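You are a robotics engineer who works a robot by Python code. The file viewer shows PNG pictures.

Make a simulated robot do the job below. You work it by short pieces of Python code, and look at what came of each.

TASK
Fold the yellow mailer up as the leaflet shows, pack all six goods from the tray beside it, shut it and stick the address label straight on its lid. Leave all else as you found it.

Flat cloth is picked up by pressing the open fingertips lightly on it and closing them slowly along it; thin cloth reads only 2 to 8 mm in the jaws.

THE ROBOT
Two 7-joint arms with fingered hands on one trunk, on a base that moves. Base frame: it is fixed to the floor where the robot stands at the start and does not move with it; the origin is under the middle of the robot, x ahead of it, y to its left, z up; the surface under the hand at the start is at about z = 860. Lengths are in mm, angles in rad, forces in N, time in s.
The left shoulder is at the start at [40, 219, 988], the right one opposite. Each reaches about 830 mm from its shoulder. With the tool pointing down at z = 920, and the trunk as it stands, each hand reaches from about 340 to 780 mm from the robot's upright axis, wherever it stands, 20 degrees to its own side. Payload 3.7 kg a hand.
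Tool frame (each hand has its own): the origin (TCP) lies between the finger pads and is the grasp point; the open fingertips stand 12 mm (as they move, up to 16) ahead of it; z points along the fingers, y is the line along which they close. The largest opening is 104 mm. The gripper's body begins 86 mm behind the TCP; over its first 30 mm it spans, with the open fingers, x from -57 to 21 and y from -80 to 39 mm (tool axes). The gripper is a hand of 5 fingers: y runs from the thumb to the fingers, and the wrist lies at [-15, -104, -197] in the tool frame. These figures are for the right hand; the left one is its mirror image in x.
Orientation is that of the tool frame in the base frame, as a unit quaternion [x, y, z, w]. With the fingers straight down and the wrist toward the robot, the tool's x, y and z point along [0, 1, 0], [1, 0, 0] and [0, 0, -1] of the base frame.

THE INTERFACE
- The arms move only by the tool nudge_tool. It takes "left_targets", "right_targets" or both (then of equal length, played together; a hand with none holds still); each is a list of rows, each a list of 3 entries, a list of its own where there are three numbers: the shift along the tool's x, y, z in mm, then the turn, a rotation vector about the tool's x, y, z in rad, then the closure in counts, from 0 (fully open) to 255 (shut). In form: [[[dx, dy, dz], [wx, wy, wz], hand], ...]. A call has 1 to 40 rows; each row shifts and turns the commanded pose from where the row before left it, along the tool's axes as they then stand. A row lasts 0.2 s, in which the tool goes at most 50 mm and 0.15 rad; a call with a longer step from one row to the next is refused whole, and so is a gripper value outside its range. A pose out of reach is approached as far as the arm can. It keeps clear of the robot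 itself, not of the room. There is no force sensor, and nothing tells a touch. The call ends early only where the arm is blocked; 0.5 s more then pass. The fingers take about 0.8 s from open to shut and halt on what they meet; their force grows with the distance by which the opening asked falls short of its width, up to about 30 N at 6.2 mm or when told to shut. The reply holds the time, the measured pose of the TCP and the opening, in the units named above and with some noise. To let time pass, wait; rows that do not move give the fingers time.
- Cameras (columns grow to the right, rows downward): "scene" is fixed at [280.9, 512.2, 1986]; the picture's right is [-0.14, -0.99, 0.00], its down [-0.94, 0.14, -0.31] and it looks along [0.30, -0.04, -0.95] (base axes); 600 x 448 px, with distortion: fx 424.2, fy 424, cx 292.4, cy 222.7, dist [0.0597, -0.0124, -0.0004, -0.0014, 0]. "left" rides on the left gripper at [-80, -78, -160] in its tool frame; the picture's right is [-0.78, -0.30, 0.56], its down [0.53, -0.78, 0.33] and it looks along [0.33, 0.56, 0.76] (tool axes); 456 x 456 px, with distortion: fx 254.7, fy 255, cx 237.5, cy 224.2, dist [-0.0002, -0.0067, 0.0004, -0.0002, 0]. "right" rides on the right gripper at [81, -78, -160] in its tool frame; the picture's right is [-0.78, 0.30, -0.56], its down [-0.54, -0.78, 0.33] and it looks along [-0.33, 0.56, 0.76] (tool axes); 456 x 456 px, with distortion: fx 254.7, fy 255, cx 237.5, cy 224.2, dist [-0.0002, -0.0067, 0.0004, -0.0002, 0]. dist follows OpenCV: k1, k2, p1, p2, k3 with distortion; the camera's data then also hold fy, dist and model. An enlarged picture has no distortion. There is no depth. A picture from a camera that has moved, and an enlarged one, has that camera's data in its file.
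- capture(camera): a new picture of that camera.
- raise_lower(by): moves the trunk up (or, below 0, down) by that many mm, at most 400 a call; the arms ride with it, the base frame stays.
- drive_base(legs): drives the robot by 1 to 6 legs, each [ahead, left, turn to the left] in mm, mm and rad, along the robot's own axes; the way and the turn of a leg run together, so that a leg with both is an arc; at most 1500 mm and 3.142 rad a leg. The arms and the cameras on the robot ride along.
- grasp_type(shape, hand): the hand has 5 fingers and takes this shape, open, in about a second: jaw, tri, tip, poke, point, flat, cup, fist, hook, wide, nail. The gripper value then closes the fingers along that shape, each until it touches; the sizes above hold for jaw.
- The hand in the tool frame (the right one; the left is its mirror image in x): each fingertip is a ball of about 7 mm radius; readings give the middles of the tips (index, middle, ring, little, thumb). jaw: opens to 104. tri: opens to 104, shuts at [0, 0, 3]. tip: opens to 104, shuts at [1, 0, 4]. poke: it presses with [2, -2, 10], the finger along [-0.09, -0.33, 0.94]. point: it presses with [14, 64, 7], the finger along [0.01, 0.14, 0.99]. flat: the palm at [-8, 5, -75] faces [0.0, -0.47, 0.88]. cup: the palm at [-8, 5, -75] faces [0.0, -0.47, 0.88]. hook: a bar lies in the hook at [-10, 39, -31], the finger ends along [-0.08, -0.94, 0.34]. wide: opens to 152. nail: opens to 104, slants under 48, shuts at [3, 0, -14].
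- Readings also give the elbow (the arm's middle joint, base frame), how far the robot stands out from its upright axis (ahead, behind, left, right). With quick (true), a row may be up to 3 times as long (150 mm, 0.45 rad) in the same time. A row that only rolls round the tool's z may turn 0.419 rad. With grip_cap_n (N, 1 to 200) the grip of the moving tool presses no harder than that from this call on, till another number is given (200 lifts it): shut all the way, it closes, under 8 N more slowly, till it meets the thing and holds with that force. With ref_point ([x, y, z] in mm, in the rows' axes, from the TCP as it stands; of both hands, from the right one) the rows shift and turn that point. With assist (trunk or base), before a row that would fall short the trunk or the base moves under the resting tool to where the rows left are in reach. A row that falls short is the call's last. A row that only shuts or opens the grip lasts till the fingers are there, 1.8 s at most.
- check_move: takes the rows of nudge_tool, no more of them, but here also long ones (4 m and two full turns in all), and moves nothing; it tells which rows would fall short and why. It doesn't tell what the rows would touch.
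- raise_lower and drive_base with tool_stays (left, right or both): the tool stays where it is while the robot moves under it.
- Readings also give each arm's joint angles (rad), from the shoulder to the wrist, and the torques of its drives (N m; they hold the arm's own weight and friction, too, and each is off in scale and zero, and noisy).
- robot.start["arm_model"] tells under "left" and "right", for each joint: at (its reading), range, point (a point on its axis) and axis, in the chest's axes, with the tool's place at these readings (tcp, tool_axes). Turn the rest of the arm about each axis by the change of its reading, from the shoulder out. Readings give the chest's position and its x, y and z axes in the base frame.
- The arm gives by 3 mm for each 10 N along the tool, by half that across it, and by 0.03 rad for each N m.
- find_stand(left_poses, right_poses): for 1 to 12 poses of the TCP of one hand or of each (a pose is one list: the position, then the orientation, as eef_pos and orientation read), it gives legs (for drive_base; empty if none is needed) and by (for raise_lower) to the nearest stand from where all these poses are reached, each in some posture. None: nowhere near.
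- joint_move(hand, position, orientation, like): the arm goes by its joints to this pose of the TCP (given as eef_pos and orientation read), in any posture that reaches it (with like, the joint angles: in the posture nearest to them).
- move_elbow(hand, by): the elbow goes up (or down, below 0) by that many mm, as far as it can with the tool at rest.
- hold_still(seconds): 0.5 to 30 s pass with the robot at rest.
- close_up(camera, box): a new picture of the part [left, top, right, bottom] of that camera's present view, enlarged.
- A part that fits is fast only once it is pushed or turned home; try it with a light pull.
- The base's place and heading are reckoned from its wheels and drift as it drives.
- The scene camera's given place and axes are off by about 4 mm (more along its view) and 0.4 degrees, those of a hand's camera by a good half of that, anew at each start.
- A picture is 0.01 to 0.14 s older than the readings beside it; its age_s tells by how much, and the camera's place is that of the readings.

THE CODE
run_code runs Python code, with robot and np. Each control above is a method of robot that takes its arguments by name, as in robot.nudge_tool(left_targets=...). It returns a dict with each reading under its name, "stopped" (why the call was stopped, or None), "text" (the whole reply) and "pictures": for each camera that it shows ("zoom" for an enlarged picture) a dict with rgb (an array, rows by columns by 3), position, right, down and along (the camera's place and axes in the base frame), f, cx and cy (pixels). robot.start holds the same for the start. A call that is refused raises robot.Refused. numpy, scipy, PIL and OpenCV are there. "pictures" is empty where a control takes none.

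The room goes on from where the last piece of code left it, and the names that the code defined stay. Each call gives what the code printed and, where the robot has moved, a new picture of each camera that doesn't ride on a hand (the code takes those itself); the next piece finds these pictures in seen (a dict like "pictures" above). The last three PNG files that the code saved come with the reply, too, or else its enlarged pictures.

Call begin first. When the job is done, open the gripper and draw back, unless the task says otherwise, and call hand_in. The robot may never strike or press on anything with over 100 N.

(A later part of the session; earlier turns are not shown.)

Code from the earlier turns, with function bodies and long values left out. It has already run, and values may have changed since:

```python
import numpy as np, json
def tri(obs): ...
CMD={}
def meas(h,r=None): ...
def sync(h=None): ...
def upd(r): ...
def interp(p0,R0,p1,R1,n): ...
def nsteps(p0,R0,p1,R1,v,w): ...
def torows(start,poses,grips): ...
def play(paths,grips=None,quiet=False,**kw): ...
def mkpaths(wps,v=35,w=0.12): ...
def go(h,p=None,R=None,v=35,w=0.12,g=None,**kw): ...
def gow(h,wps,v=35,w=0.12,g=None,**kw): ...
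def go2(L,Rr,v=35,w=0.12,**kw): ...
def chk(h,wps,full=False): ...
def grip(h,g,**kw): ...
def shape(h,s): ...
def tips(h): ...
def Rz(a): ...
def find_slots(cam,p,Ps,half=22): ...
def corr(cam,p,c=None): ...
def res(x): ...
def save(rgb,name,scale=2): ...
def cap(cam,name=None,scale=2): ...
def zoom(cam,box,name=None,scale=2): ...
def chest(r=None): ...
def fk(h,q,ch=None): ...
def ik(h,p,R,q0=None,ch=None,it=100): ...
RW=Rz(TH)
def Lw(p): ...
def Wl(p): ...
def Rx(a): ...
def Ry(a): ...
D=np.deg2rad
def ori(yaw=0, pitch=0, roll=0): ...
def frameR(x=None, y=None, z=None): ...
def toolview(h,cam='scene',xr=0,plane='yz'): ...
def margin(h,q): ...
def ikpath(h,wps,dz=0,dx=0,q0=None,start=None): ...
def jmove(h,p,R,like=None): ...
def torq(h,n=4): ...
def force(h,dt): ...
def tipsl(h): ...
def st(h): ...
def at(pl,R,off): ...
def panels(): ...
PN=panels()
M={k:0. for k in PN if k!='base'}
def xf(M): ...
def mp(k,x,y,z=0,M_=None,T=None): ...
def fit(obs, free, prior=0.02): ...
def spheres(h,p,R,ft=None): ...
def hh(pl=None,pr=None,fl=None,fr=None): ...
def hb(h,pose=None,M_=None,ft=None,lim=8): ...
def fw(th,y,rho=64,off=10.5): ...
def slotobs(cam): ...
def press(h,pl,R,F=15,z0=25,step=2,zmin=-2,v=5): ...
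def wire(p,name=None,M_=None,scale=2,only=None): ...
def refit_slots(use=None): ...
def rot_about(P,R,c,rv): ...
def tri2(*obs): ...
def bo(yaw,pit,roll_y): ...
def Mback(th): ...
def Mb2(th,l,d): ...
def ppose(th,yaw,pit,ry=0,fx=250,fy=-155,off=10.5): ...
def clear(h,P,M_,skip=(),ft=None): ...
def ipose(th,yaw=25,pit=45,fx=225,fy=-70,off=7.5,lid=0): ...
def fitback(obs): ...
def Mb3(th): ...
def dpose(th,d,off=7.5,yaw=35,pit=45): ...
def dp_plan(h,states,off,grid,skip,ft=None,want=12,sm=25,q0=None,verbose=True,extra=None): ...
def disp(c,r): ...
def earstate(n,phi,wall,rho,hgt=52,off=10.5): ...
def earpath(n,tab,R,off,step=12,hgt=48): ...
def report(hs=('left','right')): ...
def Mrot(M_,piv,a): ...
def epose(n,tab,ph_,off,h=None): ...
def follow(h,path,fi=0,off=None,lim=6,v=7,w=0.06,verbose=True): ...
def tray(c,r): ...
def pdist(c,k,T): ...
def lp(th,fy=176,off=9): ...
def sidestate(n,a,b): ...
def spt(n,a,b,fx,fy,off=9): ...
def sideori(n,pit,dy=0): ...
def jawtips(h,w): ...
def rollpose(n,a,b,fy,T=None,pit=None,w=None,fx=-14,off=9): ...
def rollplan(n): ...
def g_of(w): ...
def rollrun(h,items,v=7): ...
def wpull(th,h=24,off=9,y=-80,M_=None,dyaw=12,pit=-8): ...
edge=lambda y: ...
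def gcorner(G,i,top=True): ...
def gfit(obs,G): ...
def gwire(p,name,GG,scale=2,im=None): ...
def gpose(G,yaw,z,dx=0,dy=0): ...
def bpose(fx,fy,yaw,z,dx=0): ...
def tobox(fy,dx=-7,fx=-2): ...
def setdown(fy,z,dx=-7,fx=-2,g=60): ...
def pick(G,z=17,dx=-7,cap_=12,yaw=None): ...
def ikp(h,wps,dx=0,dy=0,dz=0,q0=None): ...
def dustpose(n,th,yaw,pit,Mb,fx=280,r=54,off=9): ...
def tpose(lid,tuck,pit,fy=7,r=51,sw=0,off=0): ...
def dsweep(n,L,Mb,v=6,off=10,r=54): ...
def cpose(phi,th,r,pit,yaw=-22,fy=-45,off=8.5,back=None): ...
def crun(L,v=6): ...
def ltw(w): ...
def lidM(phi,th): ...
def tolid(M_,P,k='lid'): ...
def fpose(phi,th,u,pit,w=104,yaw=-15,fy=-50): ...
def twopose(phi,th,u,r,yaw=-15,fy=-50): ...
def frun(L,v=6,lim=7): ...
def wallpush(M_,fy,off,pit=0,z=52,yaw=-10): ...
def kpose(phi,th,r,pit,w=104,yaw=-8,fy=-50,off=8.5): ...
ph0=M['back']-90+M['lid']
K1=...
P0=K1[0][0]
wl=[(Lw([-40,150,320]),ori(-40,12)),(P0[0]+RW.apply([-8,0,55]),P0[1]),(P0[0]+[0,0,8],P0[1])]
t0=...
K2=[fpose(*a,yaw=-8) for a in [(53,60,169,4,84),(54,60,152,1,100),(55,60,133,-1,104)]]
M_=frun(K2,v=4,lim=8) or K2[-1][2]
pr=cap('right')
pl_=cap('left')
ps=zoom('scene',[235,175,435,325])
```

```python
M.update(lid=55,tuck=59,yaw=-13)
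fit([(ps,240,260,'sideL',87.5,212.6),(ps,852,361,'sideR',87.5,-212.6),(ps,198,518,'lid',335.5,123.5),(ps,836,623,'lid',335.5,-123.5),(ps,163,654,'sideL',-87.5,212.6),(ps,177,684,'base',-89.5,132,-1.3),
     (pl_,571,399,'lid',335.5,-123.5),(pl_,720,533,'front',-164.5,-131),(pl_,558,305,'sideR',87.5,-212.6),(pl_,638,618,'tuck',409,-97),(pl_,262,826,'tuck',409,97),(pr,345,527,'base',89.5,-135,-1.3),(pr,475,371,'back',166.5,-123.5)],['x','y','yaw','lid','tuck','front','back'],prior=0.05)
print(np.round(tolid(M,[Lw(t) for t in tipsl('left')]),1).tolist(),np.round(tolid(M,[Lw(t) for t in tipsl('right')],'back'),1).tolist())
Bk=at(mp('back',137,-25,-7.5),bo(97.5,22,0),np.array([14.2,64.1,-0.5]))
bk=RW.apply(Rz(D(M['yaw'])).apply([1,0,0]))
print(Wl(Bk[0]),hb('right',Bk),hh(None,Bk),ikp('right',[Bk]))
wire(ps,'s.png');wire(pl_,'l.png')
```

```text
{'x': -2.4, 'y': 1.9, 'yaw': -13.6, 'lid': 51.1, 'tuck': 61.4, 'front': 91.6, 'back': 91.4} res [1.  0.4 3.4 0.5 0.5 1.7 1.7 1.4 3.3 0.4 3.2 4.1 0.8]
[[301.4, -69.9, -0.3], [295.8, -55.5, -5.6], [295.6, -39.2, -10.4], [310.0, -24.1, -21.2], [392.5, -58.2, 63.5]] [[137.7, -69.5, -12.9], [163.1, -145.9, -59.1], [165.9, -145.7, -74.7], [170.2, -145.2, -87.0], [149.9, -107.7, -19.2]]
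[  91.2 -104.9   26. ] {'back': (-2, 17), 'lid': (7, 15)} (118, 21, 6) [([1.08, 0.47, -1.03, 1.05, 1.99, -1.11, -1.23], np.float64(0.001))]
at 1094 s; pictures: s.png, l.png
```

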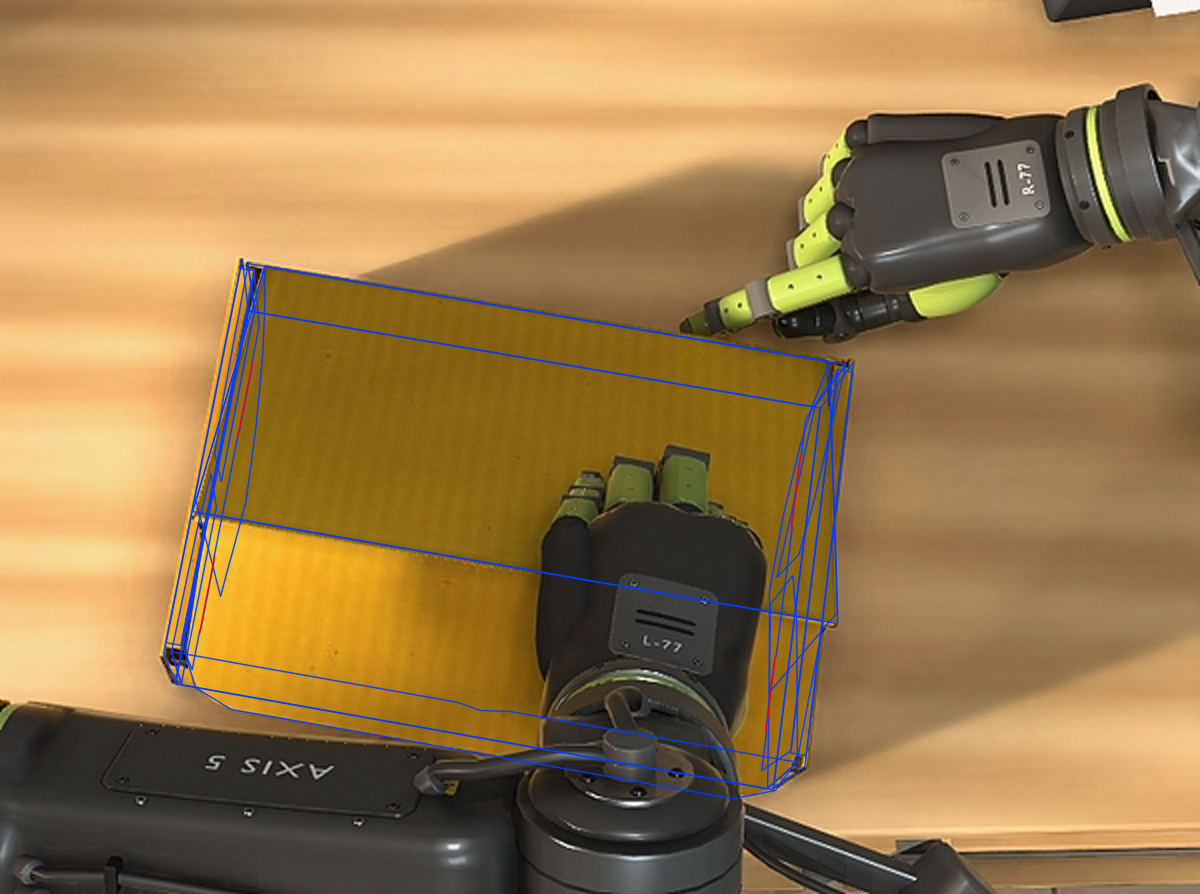

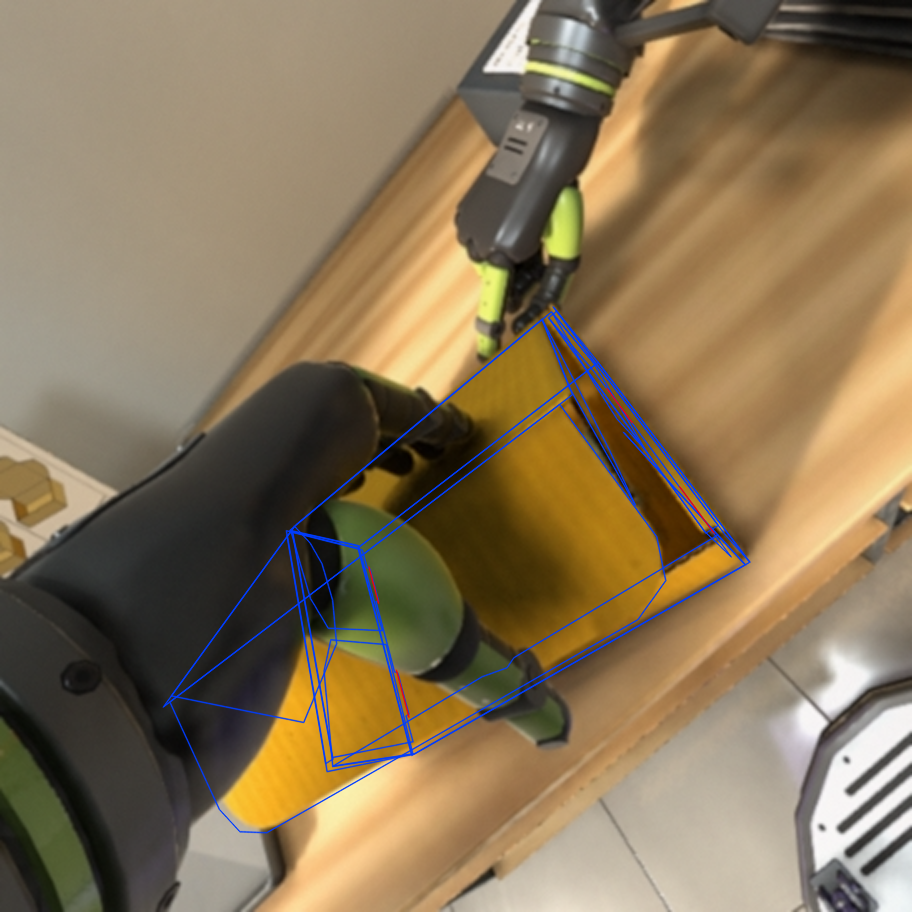

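```python
M.update(lid=53.5,tuck=59)
p,R=CMD['right']
gow('right',[(p+bk*10,R),(Bk[0]+bk*12,Bk[1])],v=10,quiet=True)
gow('right',[(Bk[0]+bk*1.0,Bk[1])],v=4)
print(np.round(tolid(M,[Lw(t) for t in tipsl('right')],'back'),1).tolist())
YA=-5;FY=-52
(Pf,wf,Mf),x=twopose(56,60,131,53,yaw=YA,fy=FY);print(x)
S1=[fpose(56,59,131,-1+(x[0]+1)*s,104+(x[1]-104)*s,yaw=YA,fy=FY) for s in (0.2,0.4,0.6,0.8,1.0)]
F2=[]
for a in [(56,68,131,52),(57,76,131,52),(57.5,84,130,51),(58,92,130,50),(58.5,99,130,49),(59,106,129,48)]:
    (P,w,M_),x=twopose(*a,yaw=YA,fy=FY);F2.append((P,w,M_));print(a,np.round(x,1),Wl(P[0]),hb('left',P,M_,ltw(w),lim=6),hh(P,None,ltw(w),None))
F3=[]
for a in [(63,106,129,47),(67,106,128,46),(70,105,128,46),(73,102,127,46)]:
    (P,w,M_),x=twopose(*a,yaw=YA,fy=FY);F3.append((P,w,M_));print(a,np.round(x,1),Wl(P[0]),hb('left',P,M_,ltw(w),lim=8),hh(P,None,ltw(w),None))
print(ikp('left',[f[0] for f in S1+F2+F3])[-1])
if chk('left',[f[0] for f in S1+F2+F3]):
    M_=frun(S1+F2[:2],v=4,lim=7) or F2[1][2]
    pr=cap('right');wire(pr,'r.png',M_)
    pl_=cap('left');wire(pl_,'l.png',M_)
    ps=zoom('scene',[235,175,435,325]);wire(ps,'s.png',M_)
```

```text
right at [  91.1 -109.    27.2] err [-1.1 -3.9  1.2] rot [0.0, -0.001, -0.003] w 0.2 q [1.07, 0.48, -1.0, 1.07, 1.97, -1.12, -1.23]
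[[137.4, -30.9, -8.4], [163.2, -112.5, -44.1], [166.0, -114.4, -59.7], [170.3, -115.5, -71.9], [149.8, -69.5, -9.6]]
[ 1.7 73.5]
(56, 68, 131, 52) [ 6.1 70.4] [-75.1 -41.5 159.7] {'lid': (0, 17), 'tuck': (-1, 33)} (122, 17, 6)
(57, 76, 131, 52) [11.9 67.8] [-74.9 -41.7 153.9] {'lid': (-1, 17), 'tuck': (-1, 33)} (122, 17, 6)
(57.5, 84, 130, 51) [16.2 64.6] [-72.9 -42.4 149.8] {'lid': (0, 17), 'tuck': (-1, 33)} (122, 17, 6)
(58, 92, 130, 50) [21.  60.4] [-71.  -43.1 146.4] {'lid': (0, 17), 'tuck': (-1, 33)} (122, 17, 6)
(58.5, 99, 130, 49) [25.2 56.5] [-69.1 -43.7 143.8] {'lid': (-1, 17), 'tuck': (0, 33)} (122, 17, 6)
(59, 106, 129, 48) [28.5 52.8] [-66.7 -44.5 141.3] {'lid': (-1, 17), 'tuck': (-1, 33)} (122, 17, 6)
(63, 106, 129, 47) [31.9 52.1] [-70.5 -43.7 132. ] {'lid': (-1, 17), 'tuck': (-1, 33)} (125, 17, 6)
(67, 106, 128, 46) [34.5 51.9] [-73.2 -43.1 122.3] {'lid': (-1, 17), 'tuck': (-1, 33)} (125, 21, 15)
(70, 105, 128, 46) [37.  52.4] [-75.5 -42.6 114.9] {'front': (7, 33), 'lid': (0, 17), 'tuck': (-1, 33)} (126, 21, 15)
(73, 102, 127, 46) [37.6 54.4] [-77.7 -42.  107.4] {'front': (-1, 33), 'lid': (0, 17), 'tuck': (-1, 33)} (125, 21, 15)
([1.3, 0.52, -1.79, 2.44, -0.15, -1.61, 1.63], np.float64(0.0))
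left every row is in reach
55 59 lag [-1.1 -1.  -1. ] w 96.0 98 idx [299.8 -70.   -4.6] thumb [410.1 -54.3 -21.5]
55 59 lag [-1.5 -0.9 -0.1] w 96.3 92 idx [298.6 -70.   -7.9] thumb [400.6 -55.5 -14.1]
55 59 lag [-1.9 -0.4 -1.2] w 91.6 86 idx [297.1 -69.8  -8.4] thumb [398.6 -56.  -10.8]
55 59 lag [-0.9  0.  -1.1] w 90.4 80 idx [294.5 -69.6  -8.6] thumb [393.7 -55.1  -7.4]
55 59 lag [-2.2 -1.2 -0.6] w 89.9 73 idx [293.1 -71.4 -10.2] thumb [391.9 -56.8  -6.4]
55 68 lag [-0.9  0.1 -0.2] w 84.2 70 idx [294.3 -69.4 -10.4] thumb [388.2 -55.7  -7.4]
56 76 lag [-0.5  0.1 -0.5] w 73.2 68 idx [295.5 -70.5  -9.7] thumb [387.6 -56.7  -8.1]
at 1102 s; pictures: scene, r.png, l.png, s.png
```

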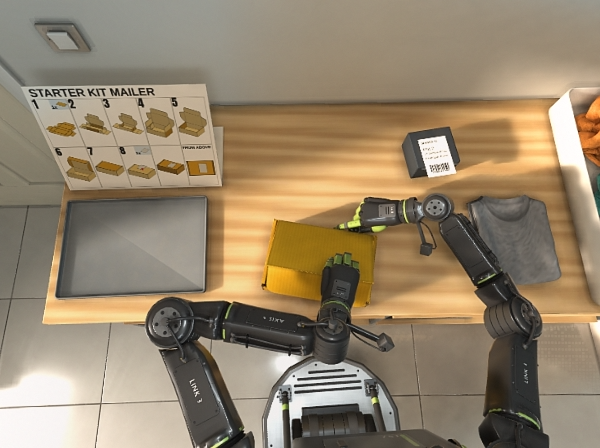

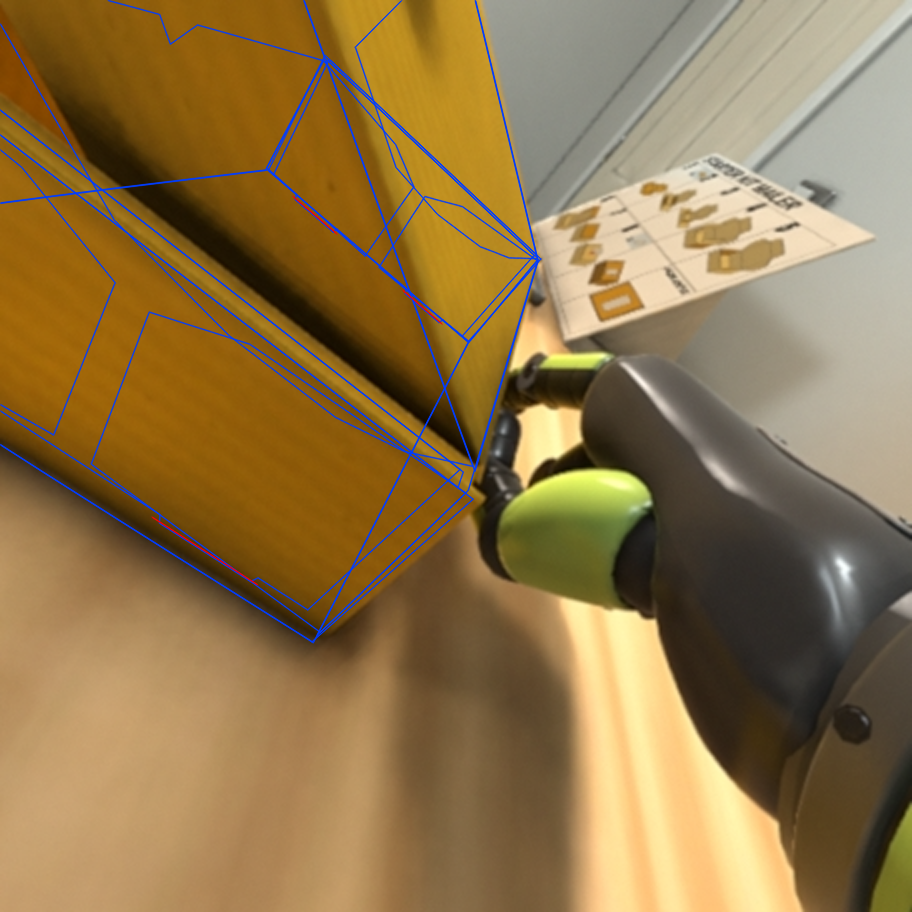

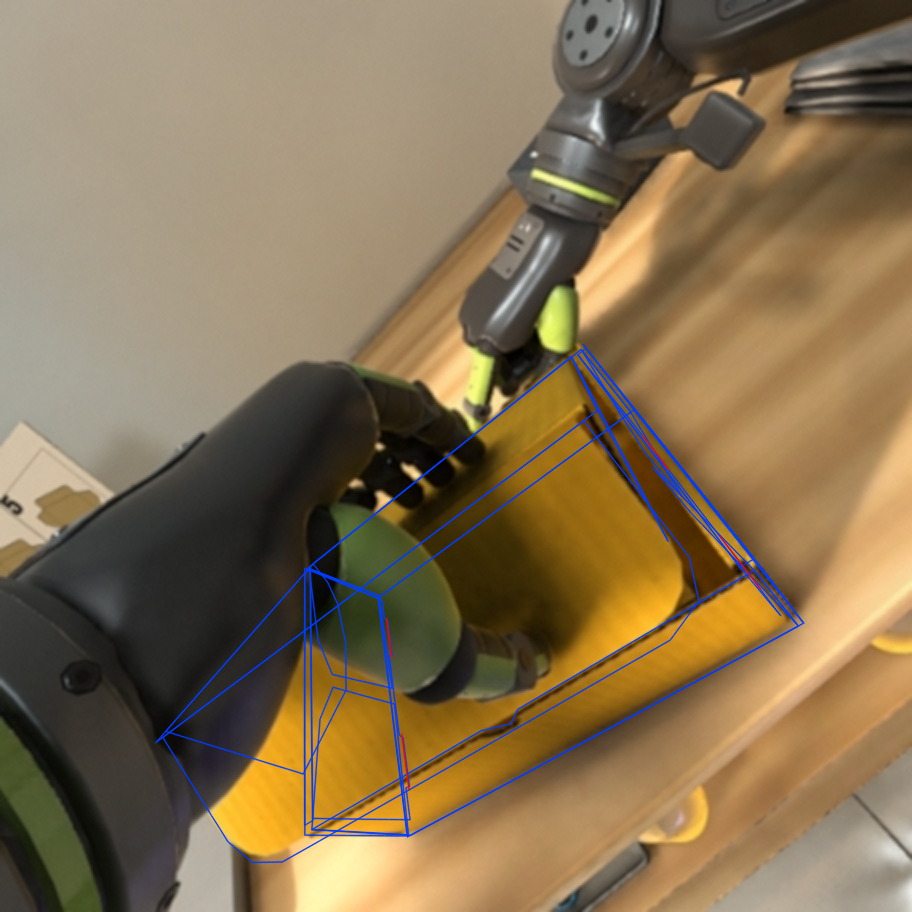

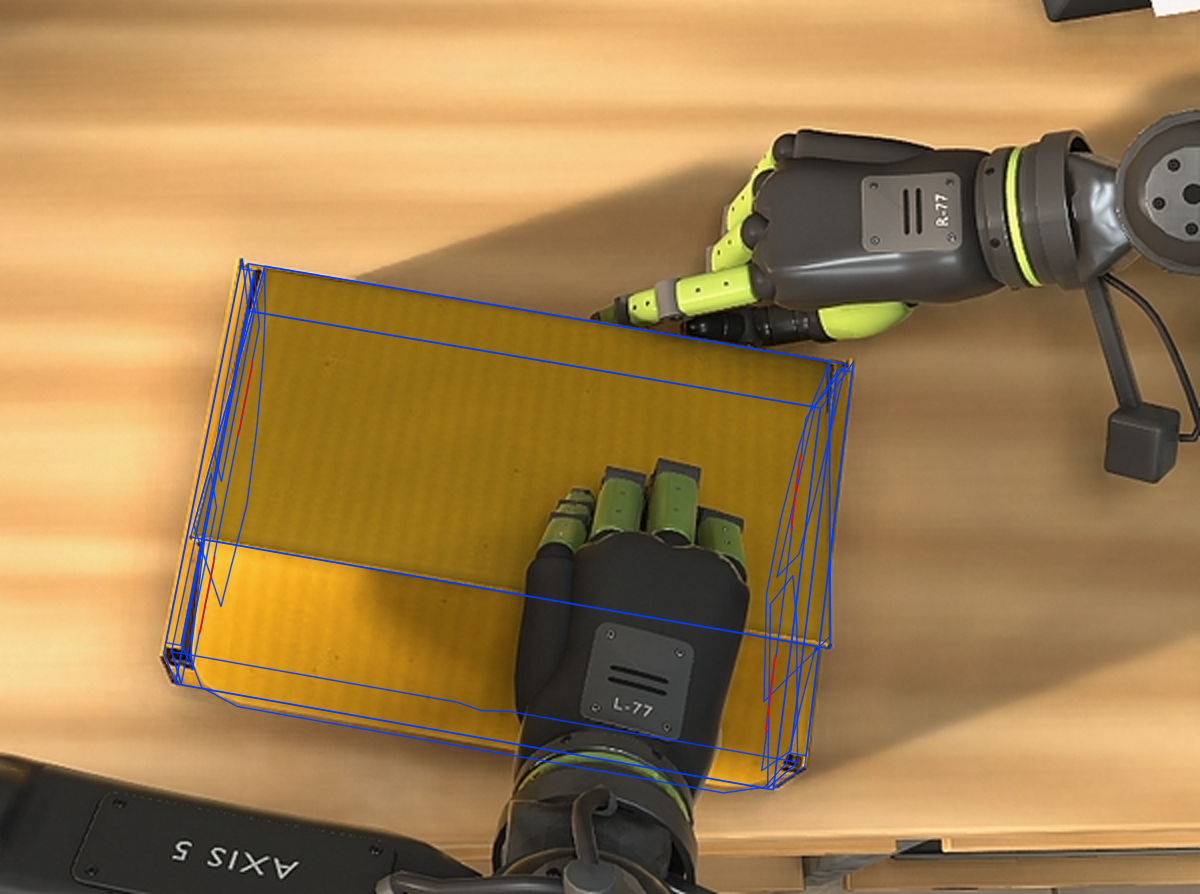

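```python
import inspect
print(F2,F3)
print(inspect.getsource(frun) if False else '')
print(M)
st('left'); st('right')
pl=cap('left','l.png'); z=zoom('scene',[235,175,435,325],'z.png'); pr=cap('right','r.png')
```

```text
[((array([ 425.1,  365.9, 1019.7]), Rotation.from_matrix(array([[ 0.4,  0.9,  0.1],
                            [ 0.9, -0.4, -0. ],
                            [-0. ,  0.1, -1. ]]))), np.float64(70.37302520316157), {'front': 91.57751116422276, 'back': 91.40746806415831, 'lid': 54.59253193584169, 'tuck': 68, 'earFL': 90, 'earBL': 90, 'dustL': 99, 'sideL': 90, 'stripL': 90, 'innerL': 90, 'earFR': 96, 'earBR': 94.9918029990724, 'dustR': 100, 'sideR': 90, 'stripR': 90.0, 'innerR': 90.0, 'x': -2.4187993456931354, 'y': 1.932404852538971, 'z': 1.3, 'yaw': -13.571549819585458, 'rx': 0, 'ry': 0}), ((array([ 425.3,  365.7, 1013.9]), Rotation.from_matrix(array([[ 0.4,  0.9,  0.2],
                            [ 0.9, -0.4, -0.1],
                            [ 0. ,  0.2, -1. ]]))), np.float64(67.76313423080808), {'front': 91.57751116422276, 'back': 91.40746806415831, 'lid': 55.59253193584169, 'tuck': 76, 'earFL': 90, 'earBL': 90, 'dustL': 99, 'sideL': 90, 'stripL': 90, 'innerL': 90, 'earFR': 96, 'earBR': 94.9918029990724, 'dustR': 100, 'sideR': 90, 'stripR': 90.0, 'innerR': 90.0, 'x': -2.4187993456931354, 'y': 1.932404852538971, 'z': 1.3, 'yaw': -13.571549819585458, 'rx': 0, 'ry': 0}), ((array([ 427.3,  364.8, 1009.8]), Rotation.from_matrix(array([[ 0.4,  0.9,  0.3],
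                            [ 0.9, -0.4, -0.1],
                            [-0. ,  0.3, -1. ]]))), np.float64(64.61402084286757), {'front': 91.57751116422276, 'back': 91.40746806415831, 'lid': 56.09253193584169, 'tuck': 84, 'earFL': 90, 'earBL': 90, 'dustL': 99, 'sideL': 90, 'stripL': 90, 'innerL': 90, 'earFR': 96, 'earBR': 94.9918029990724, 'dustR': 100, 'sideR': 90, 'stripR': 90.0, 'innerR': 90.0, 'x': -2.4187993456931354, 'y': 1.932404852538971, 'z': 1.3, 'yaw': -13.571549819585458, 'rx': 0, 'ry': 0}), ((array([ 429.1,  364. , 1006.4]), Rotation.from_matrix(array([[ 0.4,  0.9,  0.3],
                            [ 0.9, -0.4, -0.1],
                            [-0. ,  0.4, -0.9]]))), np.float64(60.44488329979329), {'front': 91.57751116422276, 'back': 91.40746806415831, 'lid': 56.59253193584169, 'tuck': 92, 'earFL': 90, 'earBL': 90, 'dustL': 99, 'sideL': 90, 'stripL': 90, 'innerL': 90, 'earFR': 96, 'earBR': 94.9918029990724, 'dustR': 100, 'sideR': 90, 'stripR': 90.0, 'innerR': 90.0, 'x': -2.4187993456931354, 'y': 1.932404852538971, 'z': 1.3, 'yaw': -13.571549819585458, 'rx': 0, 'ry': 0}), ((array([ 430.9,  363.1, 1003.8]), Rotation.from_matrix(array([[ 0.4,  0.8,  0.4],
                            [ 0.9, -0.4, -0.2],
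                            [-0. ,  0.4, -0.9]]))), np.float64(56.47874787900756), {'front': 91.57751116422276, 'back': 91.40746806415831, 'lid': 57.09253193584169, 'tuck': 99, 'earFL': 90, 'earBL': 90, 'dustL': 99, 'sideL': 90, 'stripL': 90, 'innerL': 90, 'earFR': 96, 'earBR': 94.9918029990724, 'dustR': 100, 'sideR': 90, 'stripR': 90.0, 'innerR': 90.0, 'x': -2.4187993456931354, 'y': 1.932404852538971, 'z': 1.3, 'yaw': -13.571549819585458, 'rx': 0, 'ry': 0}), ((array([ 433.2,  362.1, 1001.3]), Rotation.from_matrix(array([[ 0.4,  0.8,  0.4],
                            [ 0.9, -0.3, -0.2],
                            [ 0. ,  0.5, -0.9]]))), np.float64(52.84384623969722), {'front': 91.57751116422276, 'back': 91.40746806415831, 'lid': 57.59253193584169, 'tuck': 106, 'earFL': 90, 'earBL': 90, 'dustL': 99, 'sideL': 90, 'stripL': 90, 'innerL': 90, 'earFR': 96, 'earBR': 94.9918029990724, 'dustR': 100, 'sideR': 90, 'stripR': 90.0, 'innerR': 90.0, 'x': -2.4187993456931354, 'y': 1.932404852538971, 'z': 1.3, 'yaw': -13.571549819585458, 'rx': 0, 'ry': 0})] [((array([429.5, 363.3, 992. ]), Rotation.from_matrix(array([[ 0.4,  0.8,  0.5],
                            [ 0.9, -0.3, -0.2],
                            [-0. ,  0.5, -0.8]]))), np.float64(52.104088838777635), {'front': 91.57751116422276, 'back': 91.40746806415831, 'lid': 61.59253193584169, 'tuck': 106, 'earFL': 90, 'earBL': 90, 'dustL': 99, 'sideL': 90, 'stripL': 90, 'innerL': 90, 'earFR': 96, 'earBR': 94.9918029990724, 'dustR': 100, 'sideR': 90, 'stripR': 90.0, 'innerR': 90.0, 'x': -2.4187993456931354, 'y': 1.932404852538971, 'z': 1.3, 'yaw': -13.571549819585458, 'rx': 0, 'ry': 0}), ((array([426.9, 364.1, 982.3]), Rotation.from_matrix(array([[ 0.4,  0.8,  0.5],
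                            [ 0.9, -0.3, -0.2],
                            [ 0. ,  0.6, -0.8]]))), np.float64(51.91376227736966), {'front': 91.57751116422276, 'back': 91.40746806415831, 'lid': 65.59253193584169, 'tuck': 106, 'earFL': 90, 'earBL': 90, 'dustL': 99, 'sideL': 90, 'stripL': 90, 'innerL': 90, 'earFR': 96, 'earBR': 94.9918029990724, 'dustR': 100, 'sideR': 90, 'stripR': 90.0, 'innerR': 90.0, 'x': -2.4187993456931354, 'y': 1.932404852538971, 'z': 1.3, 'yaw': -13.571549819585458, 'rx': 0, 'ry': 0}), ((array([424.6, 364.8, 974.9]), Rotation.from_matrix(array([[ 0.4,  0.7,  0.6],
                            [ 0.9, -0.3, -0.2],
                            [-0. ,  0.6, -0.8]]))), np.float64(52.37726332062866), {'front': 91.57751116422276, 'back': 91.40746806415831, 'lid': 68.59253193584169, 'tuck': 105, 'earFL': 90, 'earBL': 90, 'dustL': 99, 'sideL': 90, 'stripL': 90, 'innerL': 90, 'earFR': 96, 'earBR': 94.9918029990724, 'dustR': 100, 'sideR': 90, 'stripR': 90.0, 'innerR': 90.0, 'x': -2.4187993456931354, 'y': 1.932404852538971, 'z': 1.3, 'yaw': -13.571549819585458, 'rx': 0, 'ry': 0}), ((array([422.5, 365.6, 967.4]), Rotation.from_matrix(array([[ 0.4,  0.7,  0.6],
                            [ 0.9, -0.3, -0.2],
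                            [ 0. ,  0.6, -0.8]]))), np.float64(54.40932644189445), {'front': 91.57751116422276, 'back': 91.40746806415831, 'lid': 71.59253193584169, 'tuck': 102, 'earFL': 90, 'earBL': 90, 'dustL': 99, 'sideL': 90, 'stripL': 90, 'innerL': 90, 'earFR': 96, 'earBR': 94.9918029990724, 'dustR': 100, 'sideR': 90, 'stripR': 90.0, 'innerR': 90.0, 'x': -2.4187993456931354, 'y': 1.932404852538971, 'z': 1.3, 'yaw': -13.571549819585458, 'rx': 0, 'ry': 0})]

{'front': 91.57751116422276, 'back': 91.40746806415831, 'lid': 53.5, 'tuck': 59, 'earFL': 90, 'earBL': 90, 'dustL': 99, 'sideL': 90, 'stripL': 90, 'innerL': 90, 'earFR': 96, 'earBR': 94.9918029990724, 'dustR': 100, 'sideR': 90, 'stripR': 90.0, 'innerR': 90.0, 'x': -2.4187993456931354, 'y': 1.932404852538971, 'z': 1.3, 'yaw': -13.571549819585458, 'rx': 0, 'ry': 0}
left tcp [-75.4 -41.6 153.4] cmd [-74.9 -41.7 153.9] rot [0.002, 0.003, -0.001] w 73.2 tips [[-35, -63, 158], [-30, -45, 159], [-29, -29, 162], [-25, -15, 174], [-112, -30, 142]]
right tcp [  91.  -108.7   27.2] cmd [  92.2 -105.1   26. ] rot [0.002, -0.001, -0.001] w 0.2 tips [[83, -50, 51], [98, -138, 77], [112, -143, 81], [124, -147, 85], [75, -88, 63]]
at 1102 s; pictures: l.png, z.png, r.png
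```

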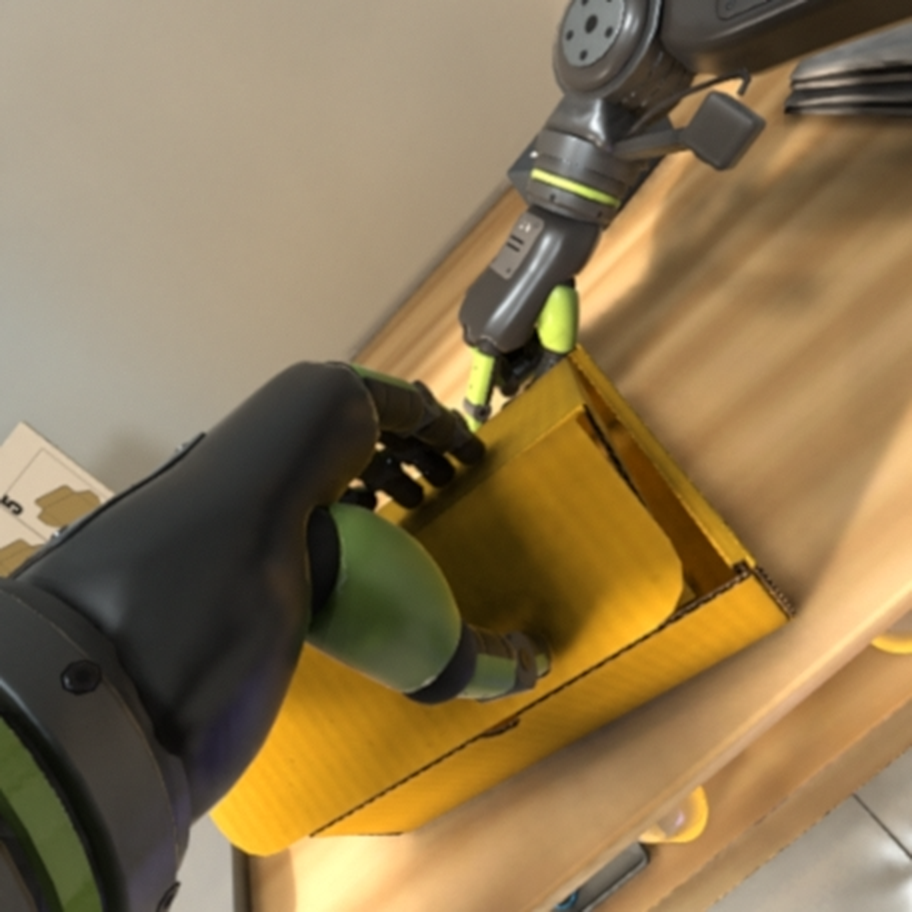

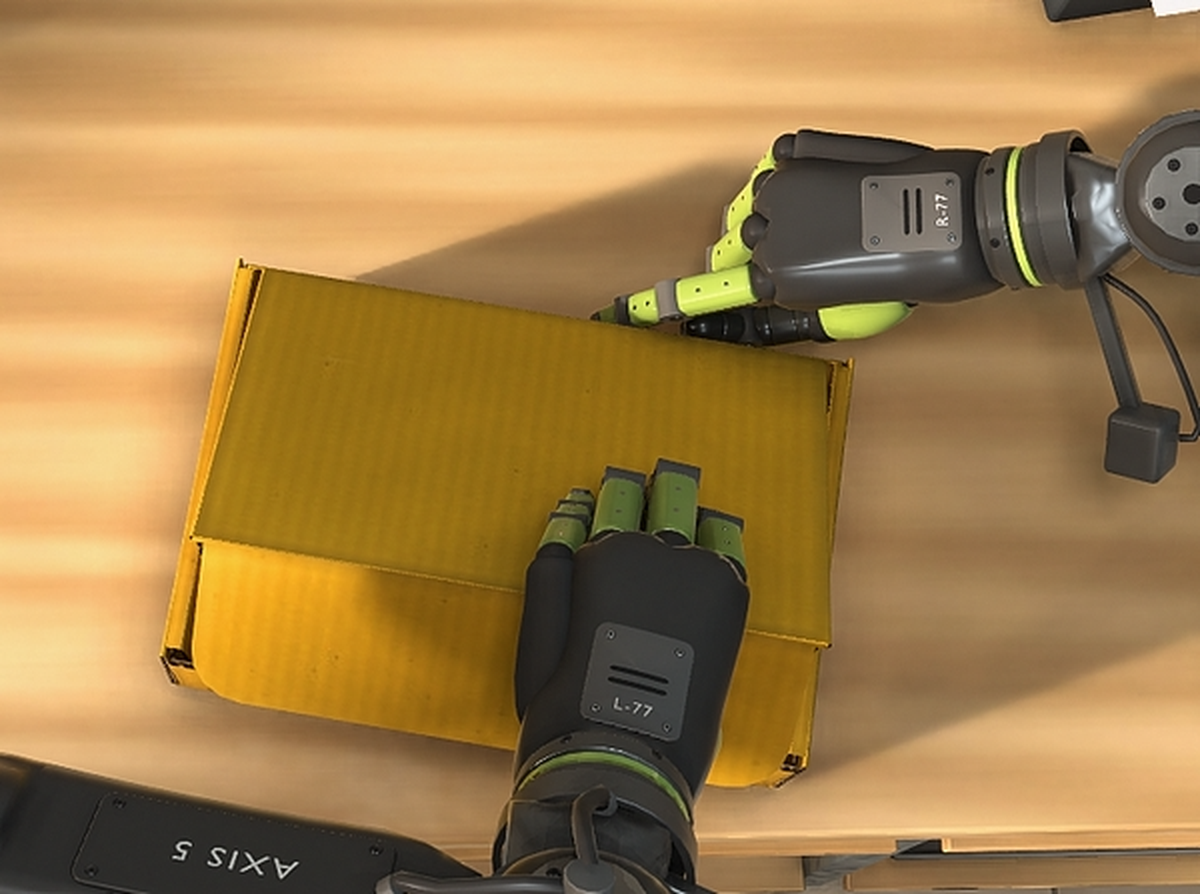

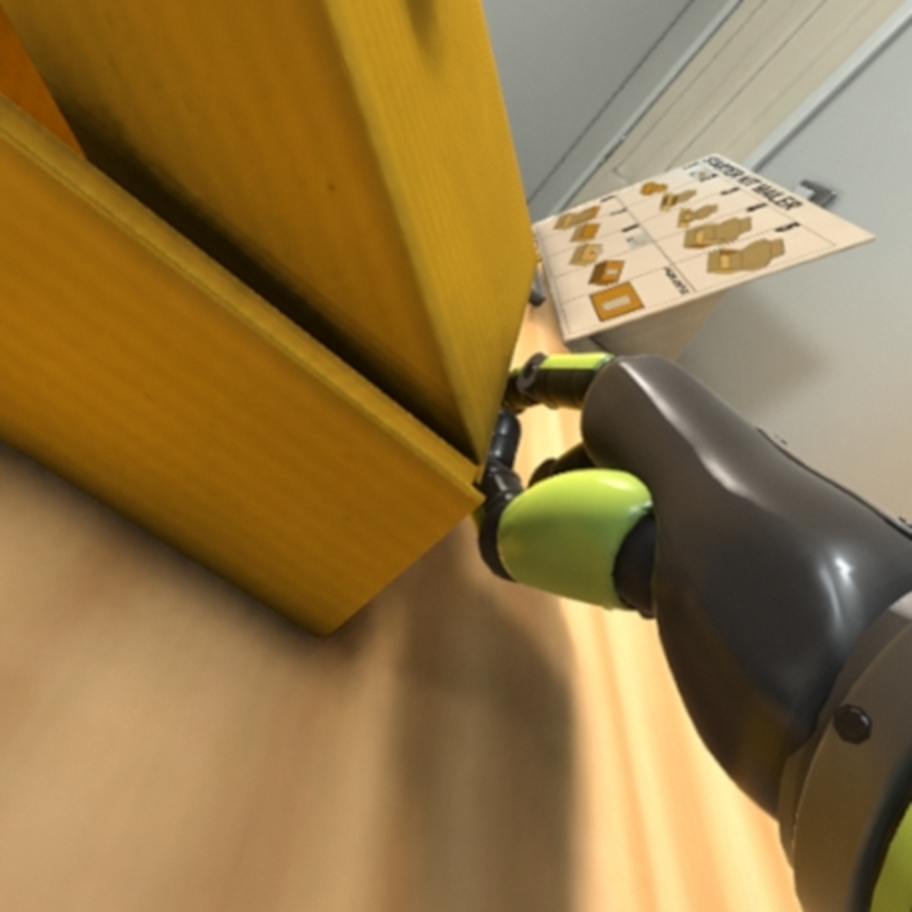

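```python
frun(F2[2:],v=4)
st('left'); st('right')
pl=cap('left','l.png'); z=zoom('scene',[235,175,435,325],'z.png')
wire(pl,'lw.png',F2[-1][2])
```

```text
56 84 lag [-0.9 -0.  -1.1] w 66.3 65 idx [294.8 -69.5  -7.8] thumb [386.2 -56.8  -8.1]
57 92 lag [-2.1 -0.  -1.8] w 59.4 60 idx [297.  -70.4  -7. ] thumb [386.2 -58.1  -8.4]
57 99 lag [-2.8 -0.3  0.8] w 54.8 56 idx [298.4 -69.8  -9. ] thumb [383.1 -58.7  -9.5]
58 106 lag [-3.1 -0.6 -1.2] w 56.6 53 idx [296.8 -69.9  -7. ] thumb [387.9 -58.9 -13.9]
left tcp [-69.8 -45.1 140.1] cmd [-66.7 -44.5 141.3] rot [0.003, 0.006, 0.0] w 56.6 tips [[-40, -61, 153], [-34, -46, 154], [-33, -28, 157], [-33, -14, 167], [-100, -35, 120]]
right tcp [  91.1 -108.8   27.4] cmd [  92.2 -105.1   26. ] rot [0.002, -0.001, -0.002] w 0.2 tips [[83, -50, 51], [98, -138, 78], [112, -143, 81], [124, -147, 85], [75, -88, 64]]
at 1106 s; pictures: scene, l.png, z.png, lw.png
```

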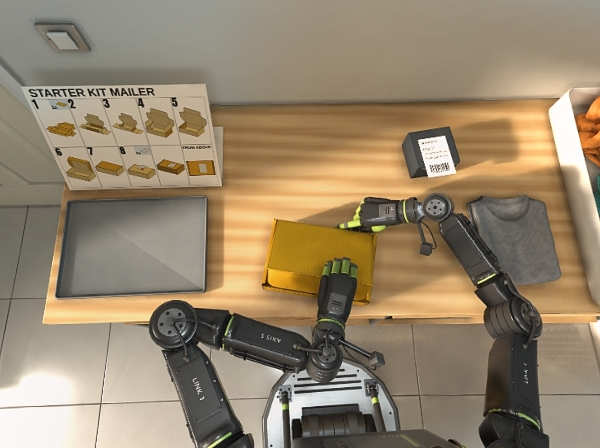

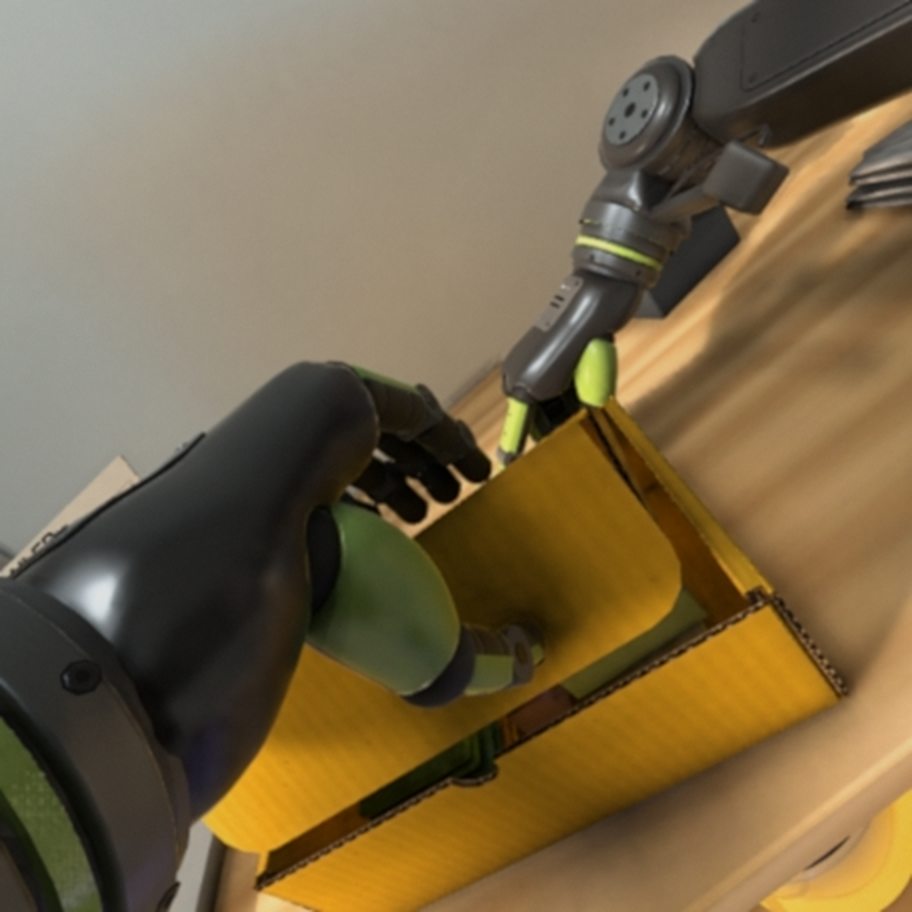

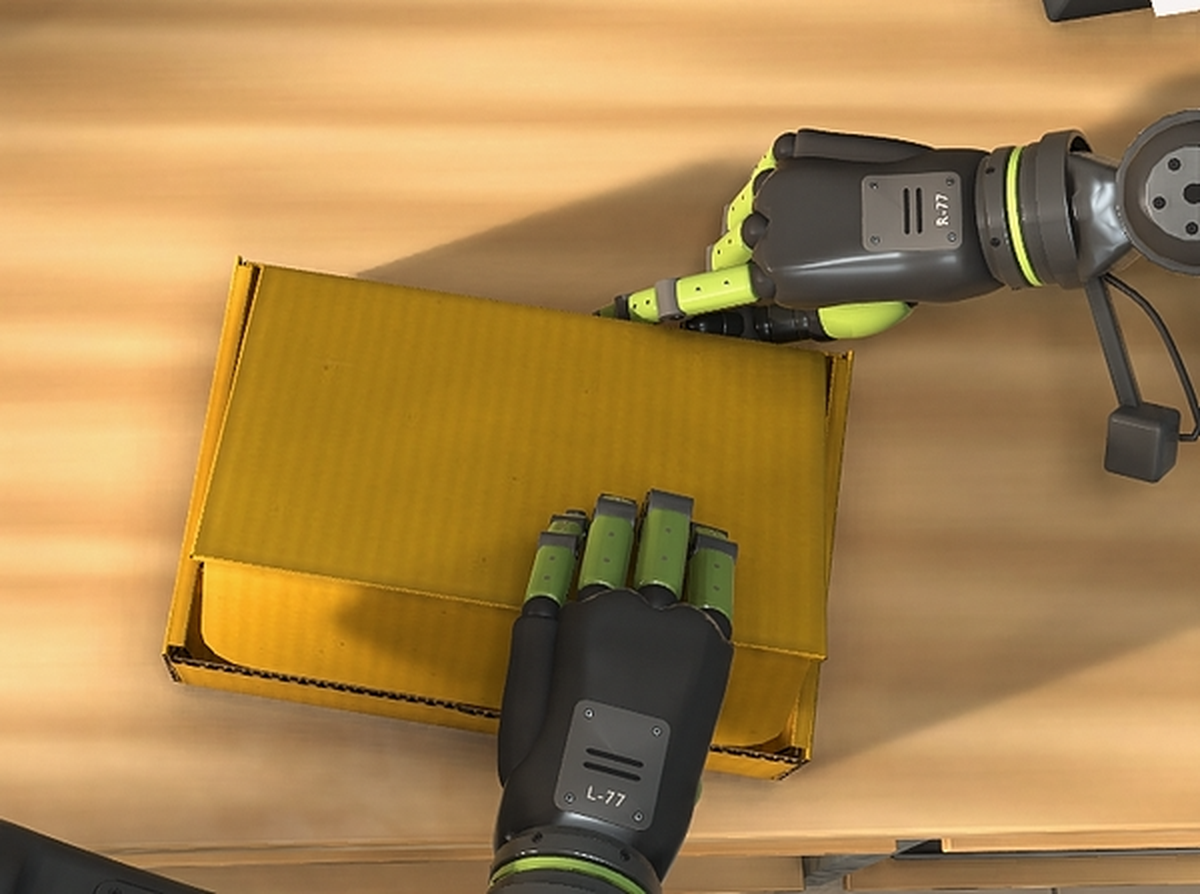

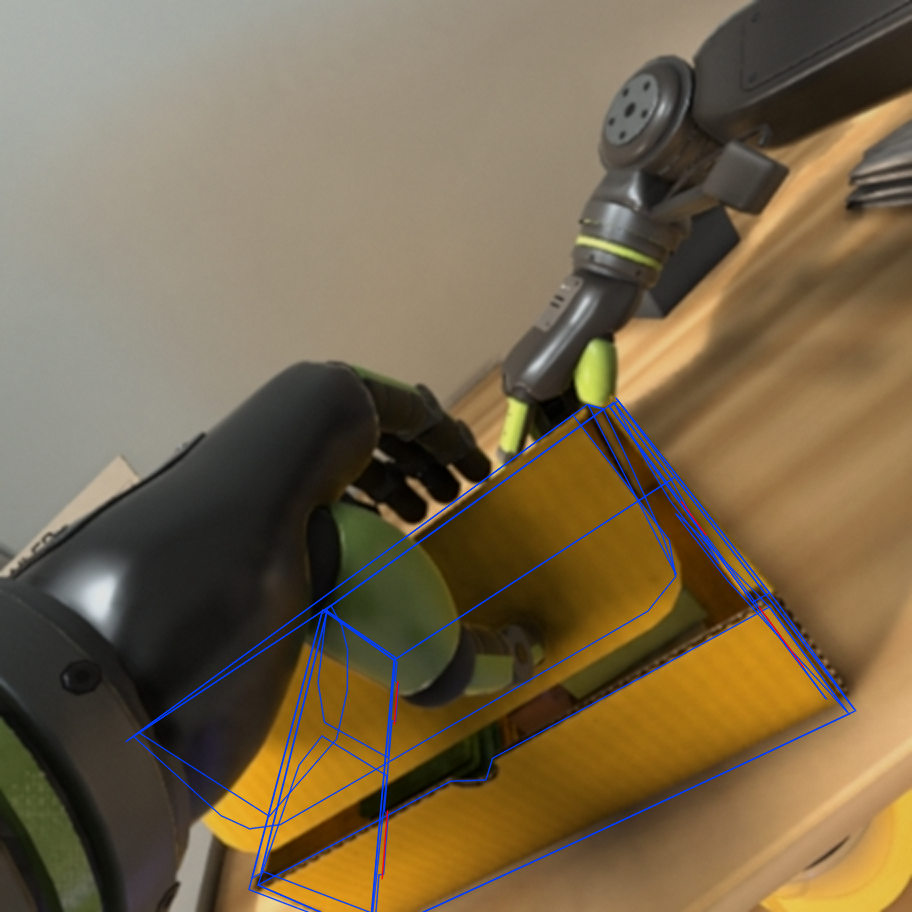

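```python
for k in ['base','front','back','lid','tuck','sideL','sideR']:
    print(k,PN[k])
wire(z,'zw.png',F2[-1][2])
import dis
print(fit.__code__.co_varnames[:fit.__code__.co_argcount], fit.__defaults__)
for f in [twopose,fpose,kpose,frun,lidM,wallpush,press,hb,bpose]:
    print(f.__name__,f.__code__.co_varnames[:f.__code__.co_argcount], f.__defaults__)
```

```text
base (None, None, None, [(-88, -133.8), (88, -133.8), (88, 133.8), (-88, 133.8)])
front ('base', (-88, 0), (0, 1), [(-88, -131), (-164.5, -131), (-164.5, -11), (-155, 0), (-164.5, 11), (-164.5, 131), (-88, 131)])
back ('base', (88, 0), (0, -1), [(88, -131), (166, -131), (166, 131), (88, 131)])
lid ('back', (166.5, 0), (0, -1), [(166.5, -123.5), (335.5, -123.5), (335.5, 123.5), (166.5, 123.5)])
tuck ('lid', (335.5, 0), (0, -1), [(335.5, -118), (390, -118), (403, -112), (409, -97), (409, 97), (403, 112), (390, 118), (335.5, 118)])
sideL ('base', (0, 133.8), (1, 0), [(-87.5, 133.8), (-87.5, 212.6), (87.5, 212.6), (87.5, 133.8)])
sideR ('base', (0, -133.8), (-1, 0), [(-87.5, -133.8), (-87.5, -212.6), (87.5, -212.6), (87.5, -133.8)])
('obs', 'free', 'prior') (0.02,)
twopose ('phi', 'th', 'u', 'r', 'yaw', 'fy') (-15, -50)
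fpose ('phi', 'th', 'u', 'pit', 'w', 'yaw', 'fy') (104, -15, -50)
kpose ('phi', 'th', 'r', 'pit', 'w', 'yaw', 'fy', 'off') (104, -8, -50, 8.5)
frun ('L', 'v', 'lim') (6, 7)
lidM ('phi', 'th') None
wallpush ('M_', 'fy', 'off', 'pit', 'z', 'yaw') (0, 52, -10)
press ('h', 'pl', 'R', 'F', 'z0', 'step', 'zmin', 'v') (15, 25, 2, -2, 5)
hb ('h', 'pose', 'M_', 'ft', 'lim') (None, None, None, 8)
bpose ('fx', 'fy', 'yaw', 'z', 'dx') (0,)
at 1106 s; pictures: zw.png
```

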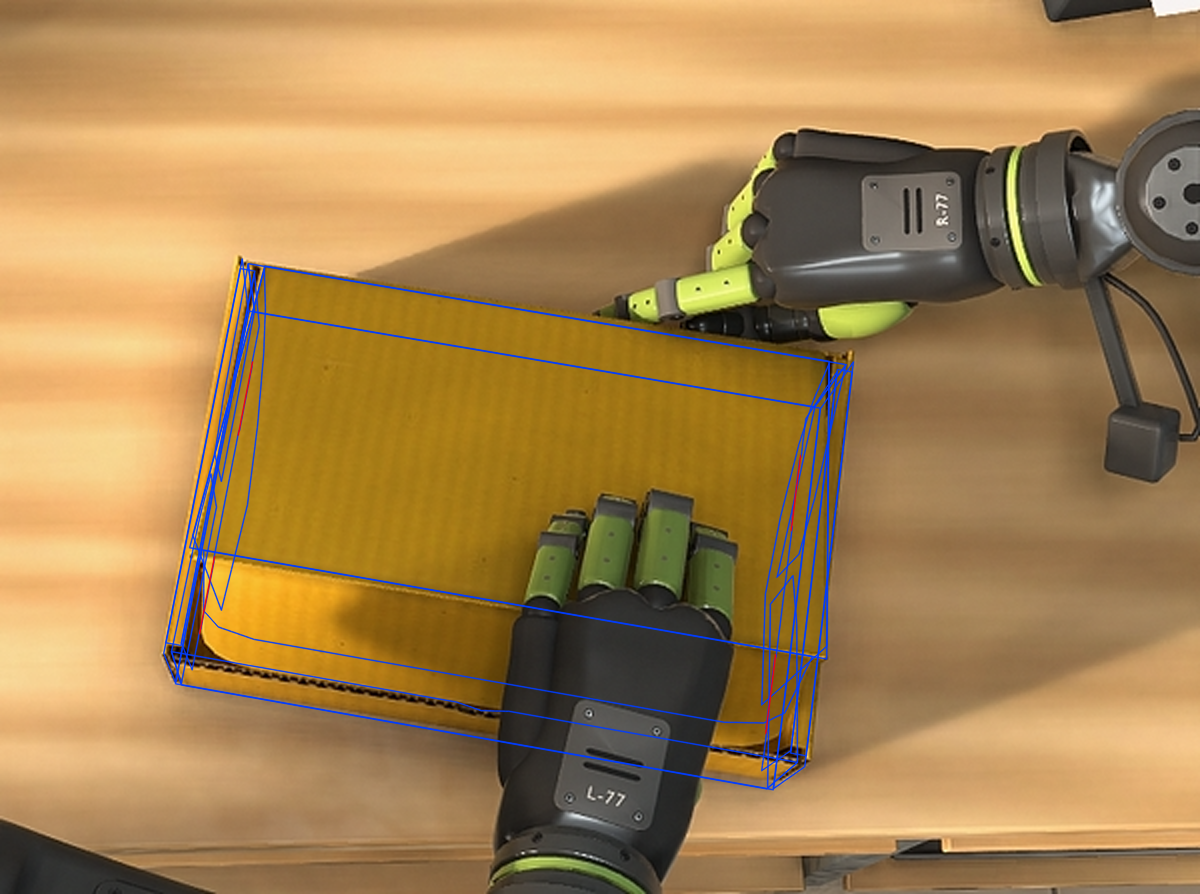

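```python
M['lid']=58; M['tuck']=100
obs=[(z,191,556,'lid',335.5,123.5),(z,826,658,'lid',335.5,-123.5),(z,240,257,'sideL',87.5,212.6),(z,852,352,'sideR',87.5,-212.6),(z,164,653,'sideL',-87.5,212.6),(z,811,760,'sideR',-87.5,-212.6),(z,176,682,'base',-88,133.8),(z,778,780,'base',-88,-133.8),
(z,245,666,'tuck',409,97),(z,203,632,'tuck',390,118),(pl,682,580,'tuck',390,-118),(pl,650,632,'tuck',409,-97),(pl,582,408,'tuck',335.5,-118),(pl,847,692,'base',-88,-133.8),(pl,265,849,'tuck',409,97),(pl,258,887,'front',-164.5,131),(pl,772,594,'front',-164.5,-131)]
print(fit(obs,['x','y','yaw','lid','tuck','front']))
print({k:round(M[k],1) for k in ['x','y','yaw','lid','tuck','front','back']})
wire(pl,'lw.png',M); wire(z,'zw.png',M)
def tipgap(M_):
    t=mp('tuck',409,0,0,M_=M_); f=mp('front',-164.5,0,0,M_=M_)
    d=np.array(t)-np.array(f); return round(float(d@bk),1), round(float(d[2]),1)
print(tipgap(M))
for ph in [58,60,62,64,66,68,70]:
    print(ph,[ (th,tipgap(dict(M,lid=ph,tuck=th))) for th in (96,100,104,108)])
```

```text
{'x': -0.2, 'y': 1.5, 'yaw': -13.0, 'lid': 58.8, 'tuck': 94.4, 'front': 90.6} res [1.9 0.8 0.4 0.6 1.  1.8 0.5 1.4 2.4 1.5 8.5 3.  3.6 3.4 3.6 0.8 2.7]
None
{'x': -0.2, 'y': 1.5, 'yaw': -13.0, 'lid': 58.8, 'tuck': 94.4, 'front': 90.6, 'back': 91.4}
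(-4.9, 19.4)
58 [(96, (-2.8, 21.2)), (100, (1.9, 19.2)), (104, (6.8, 17.6)), (108, (11.7, 16.3))]
60 [(96, (-3.4, 15.0)), (100, (1.4, 13.2)), (104, (6.3, 11.7)), (108, (11.3, 10.6))]
62 [(96, (-3.7, 8.8)), (100, (1.1, 7.2)), (104, (6.1, 5.9)), (108, (11.1, 5.0))]
64 [(96, (-3.8, 2.6)), (100, (1.1, 1.2)), (104, (6.0, 0.1)), (108, (11.1, -0.7))]
66 [(96, (-3.8, -3.5)), (100, (1.2, -4.8)), (104, (6.2, -5.8)), (108, (11.3, -6.4))]
68 [(96, (-3.5, -9.7)), (100, (1.5, -10.8)), (104, (6.6, -11.6)), (108, (11.7, -12.0))]
70 [(96, (-2.9, -15.9)), (100, (2.1, -16.8)), (104, (7.1, -17.4)), (108, (12.3, -17.6))]
at 1106 s; pictures: lw.png, zw.png
```

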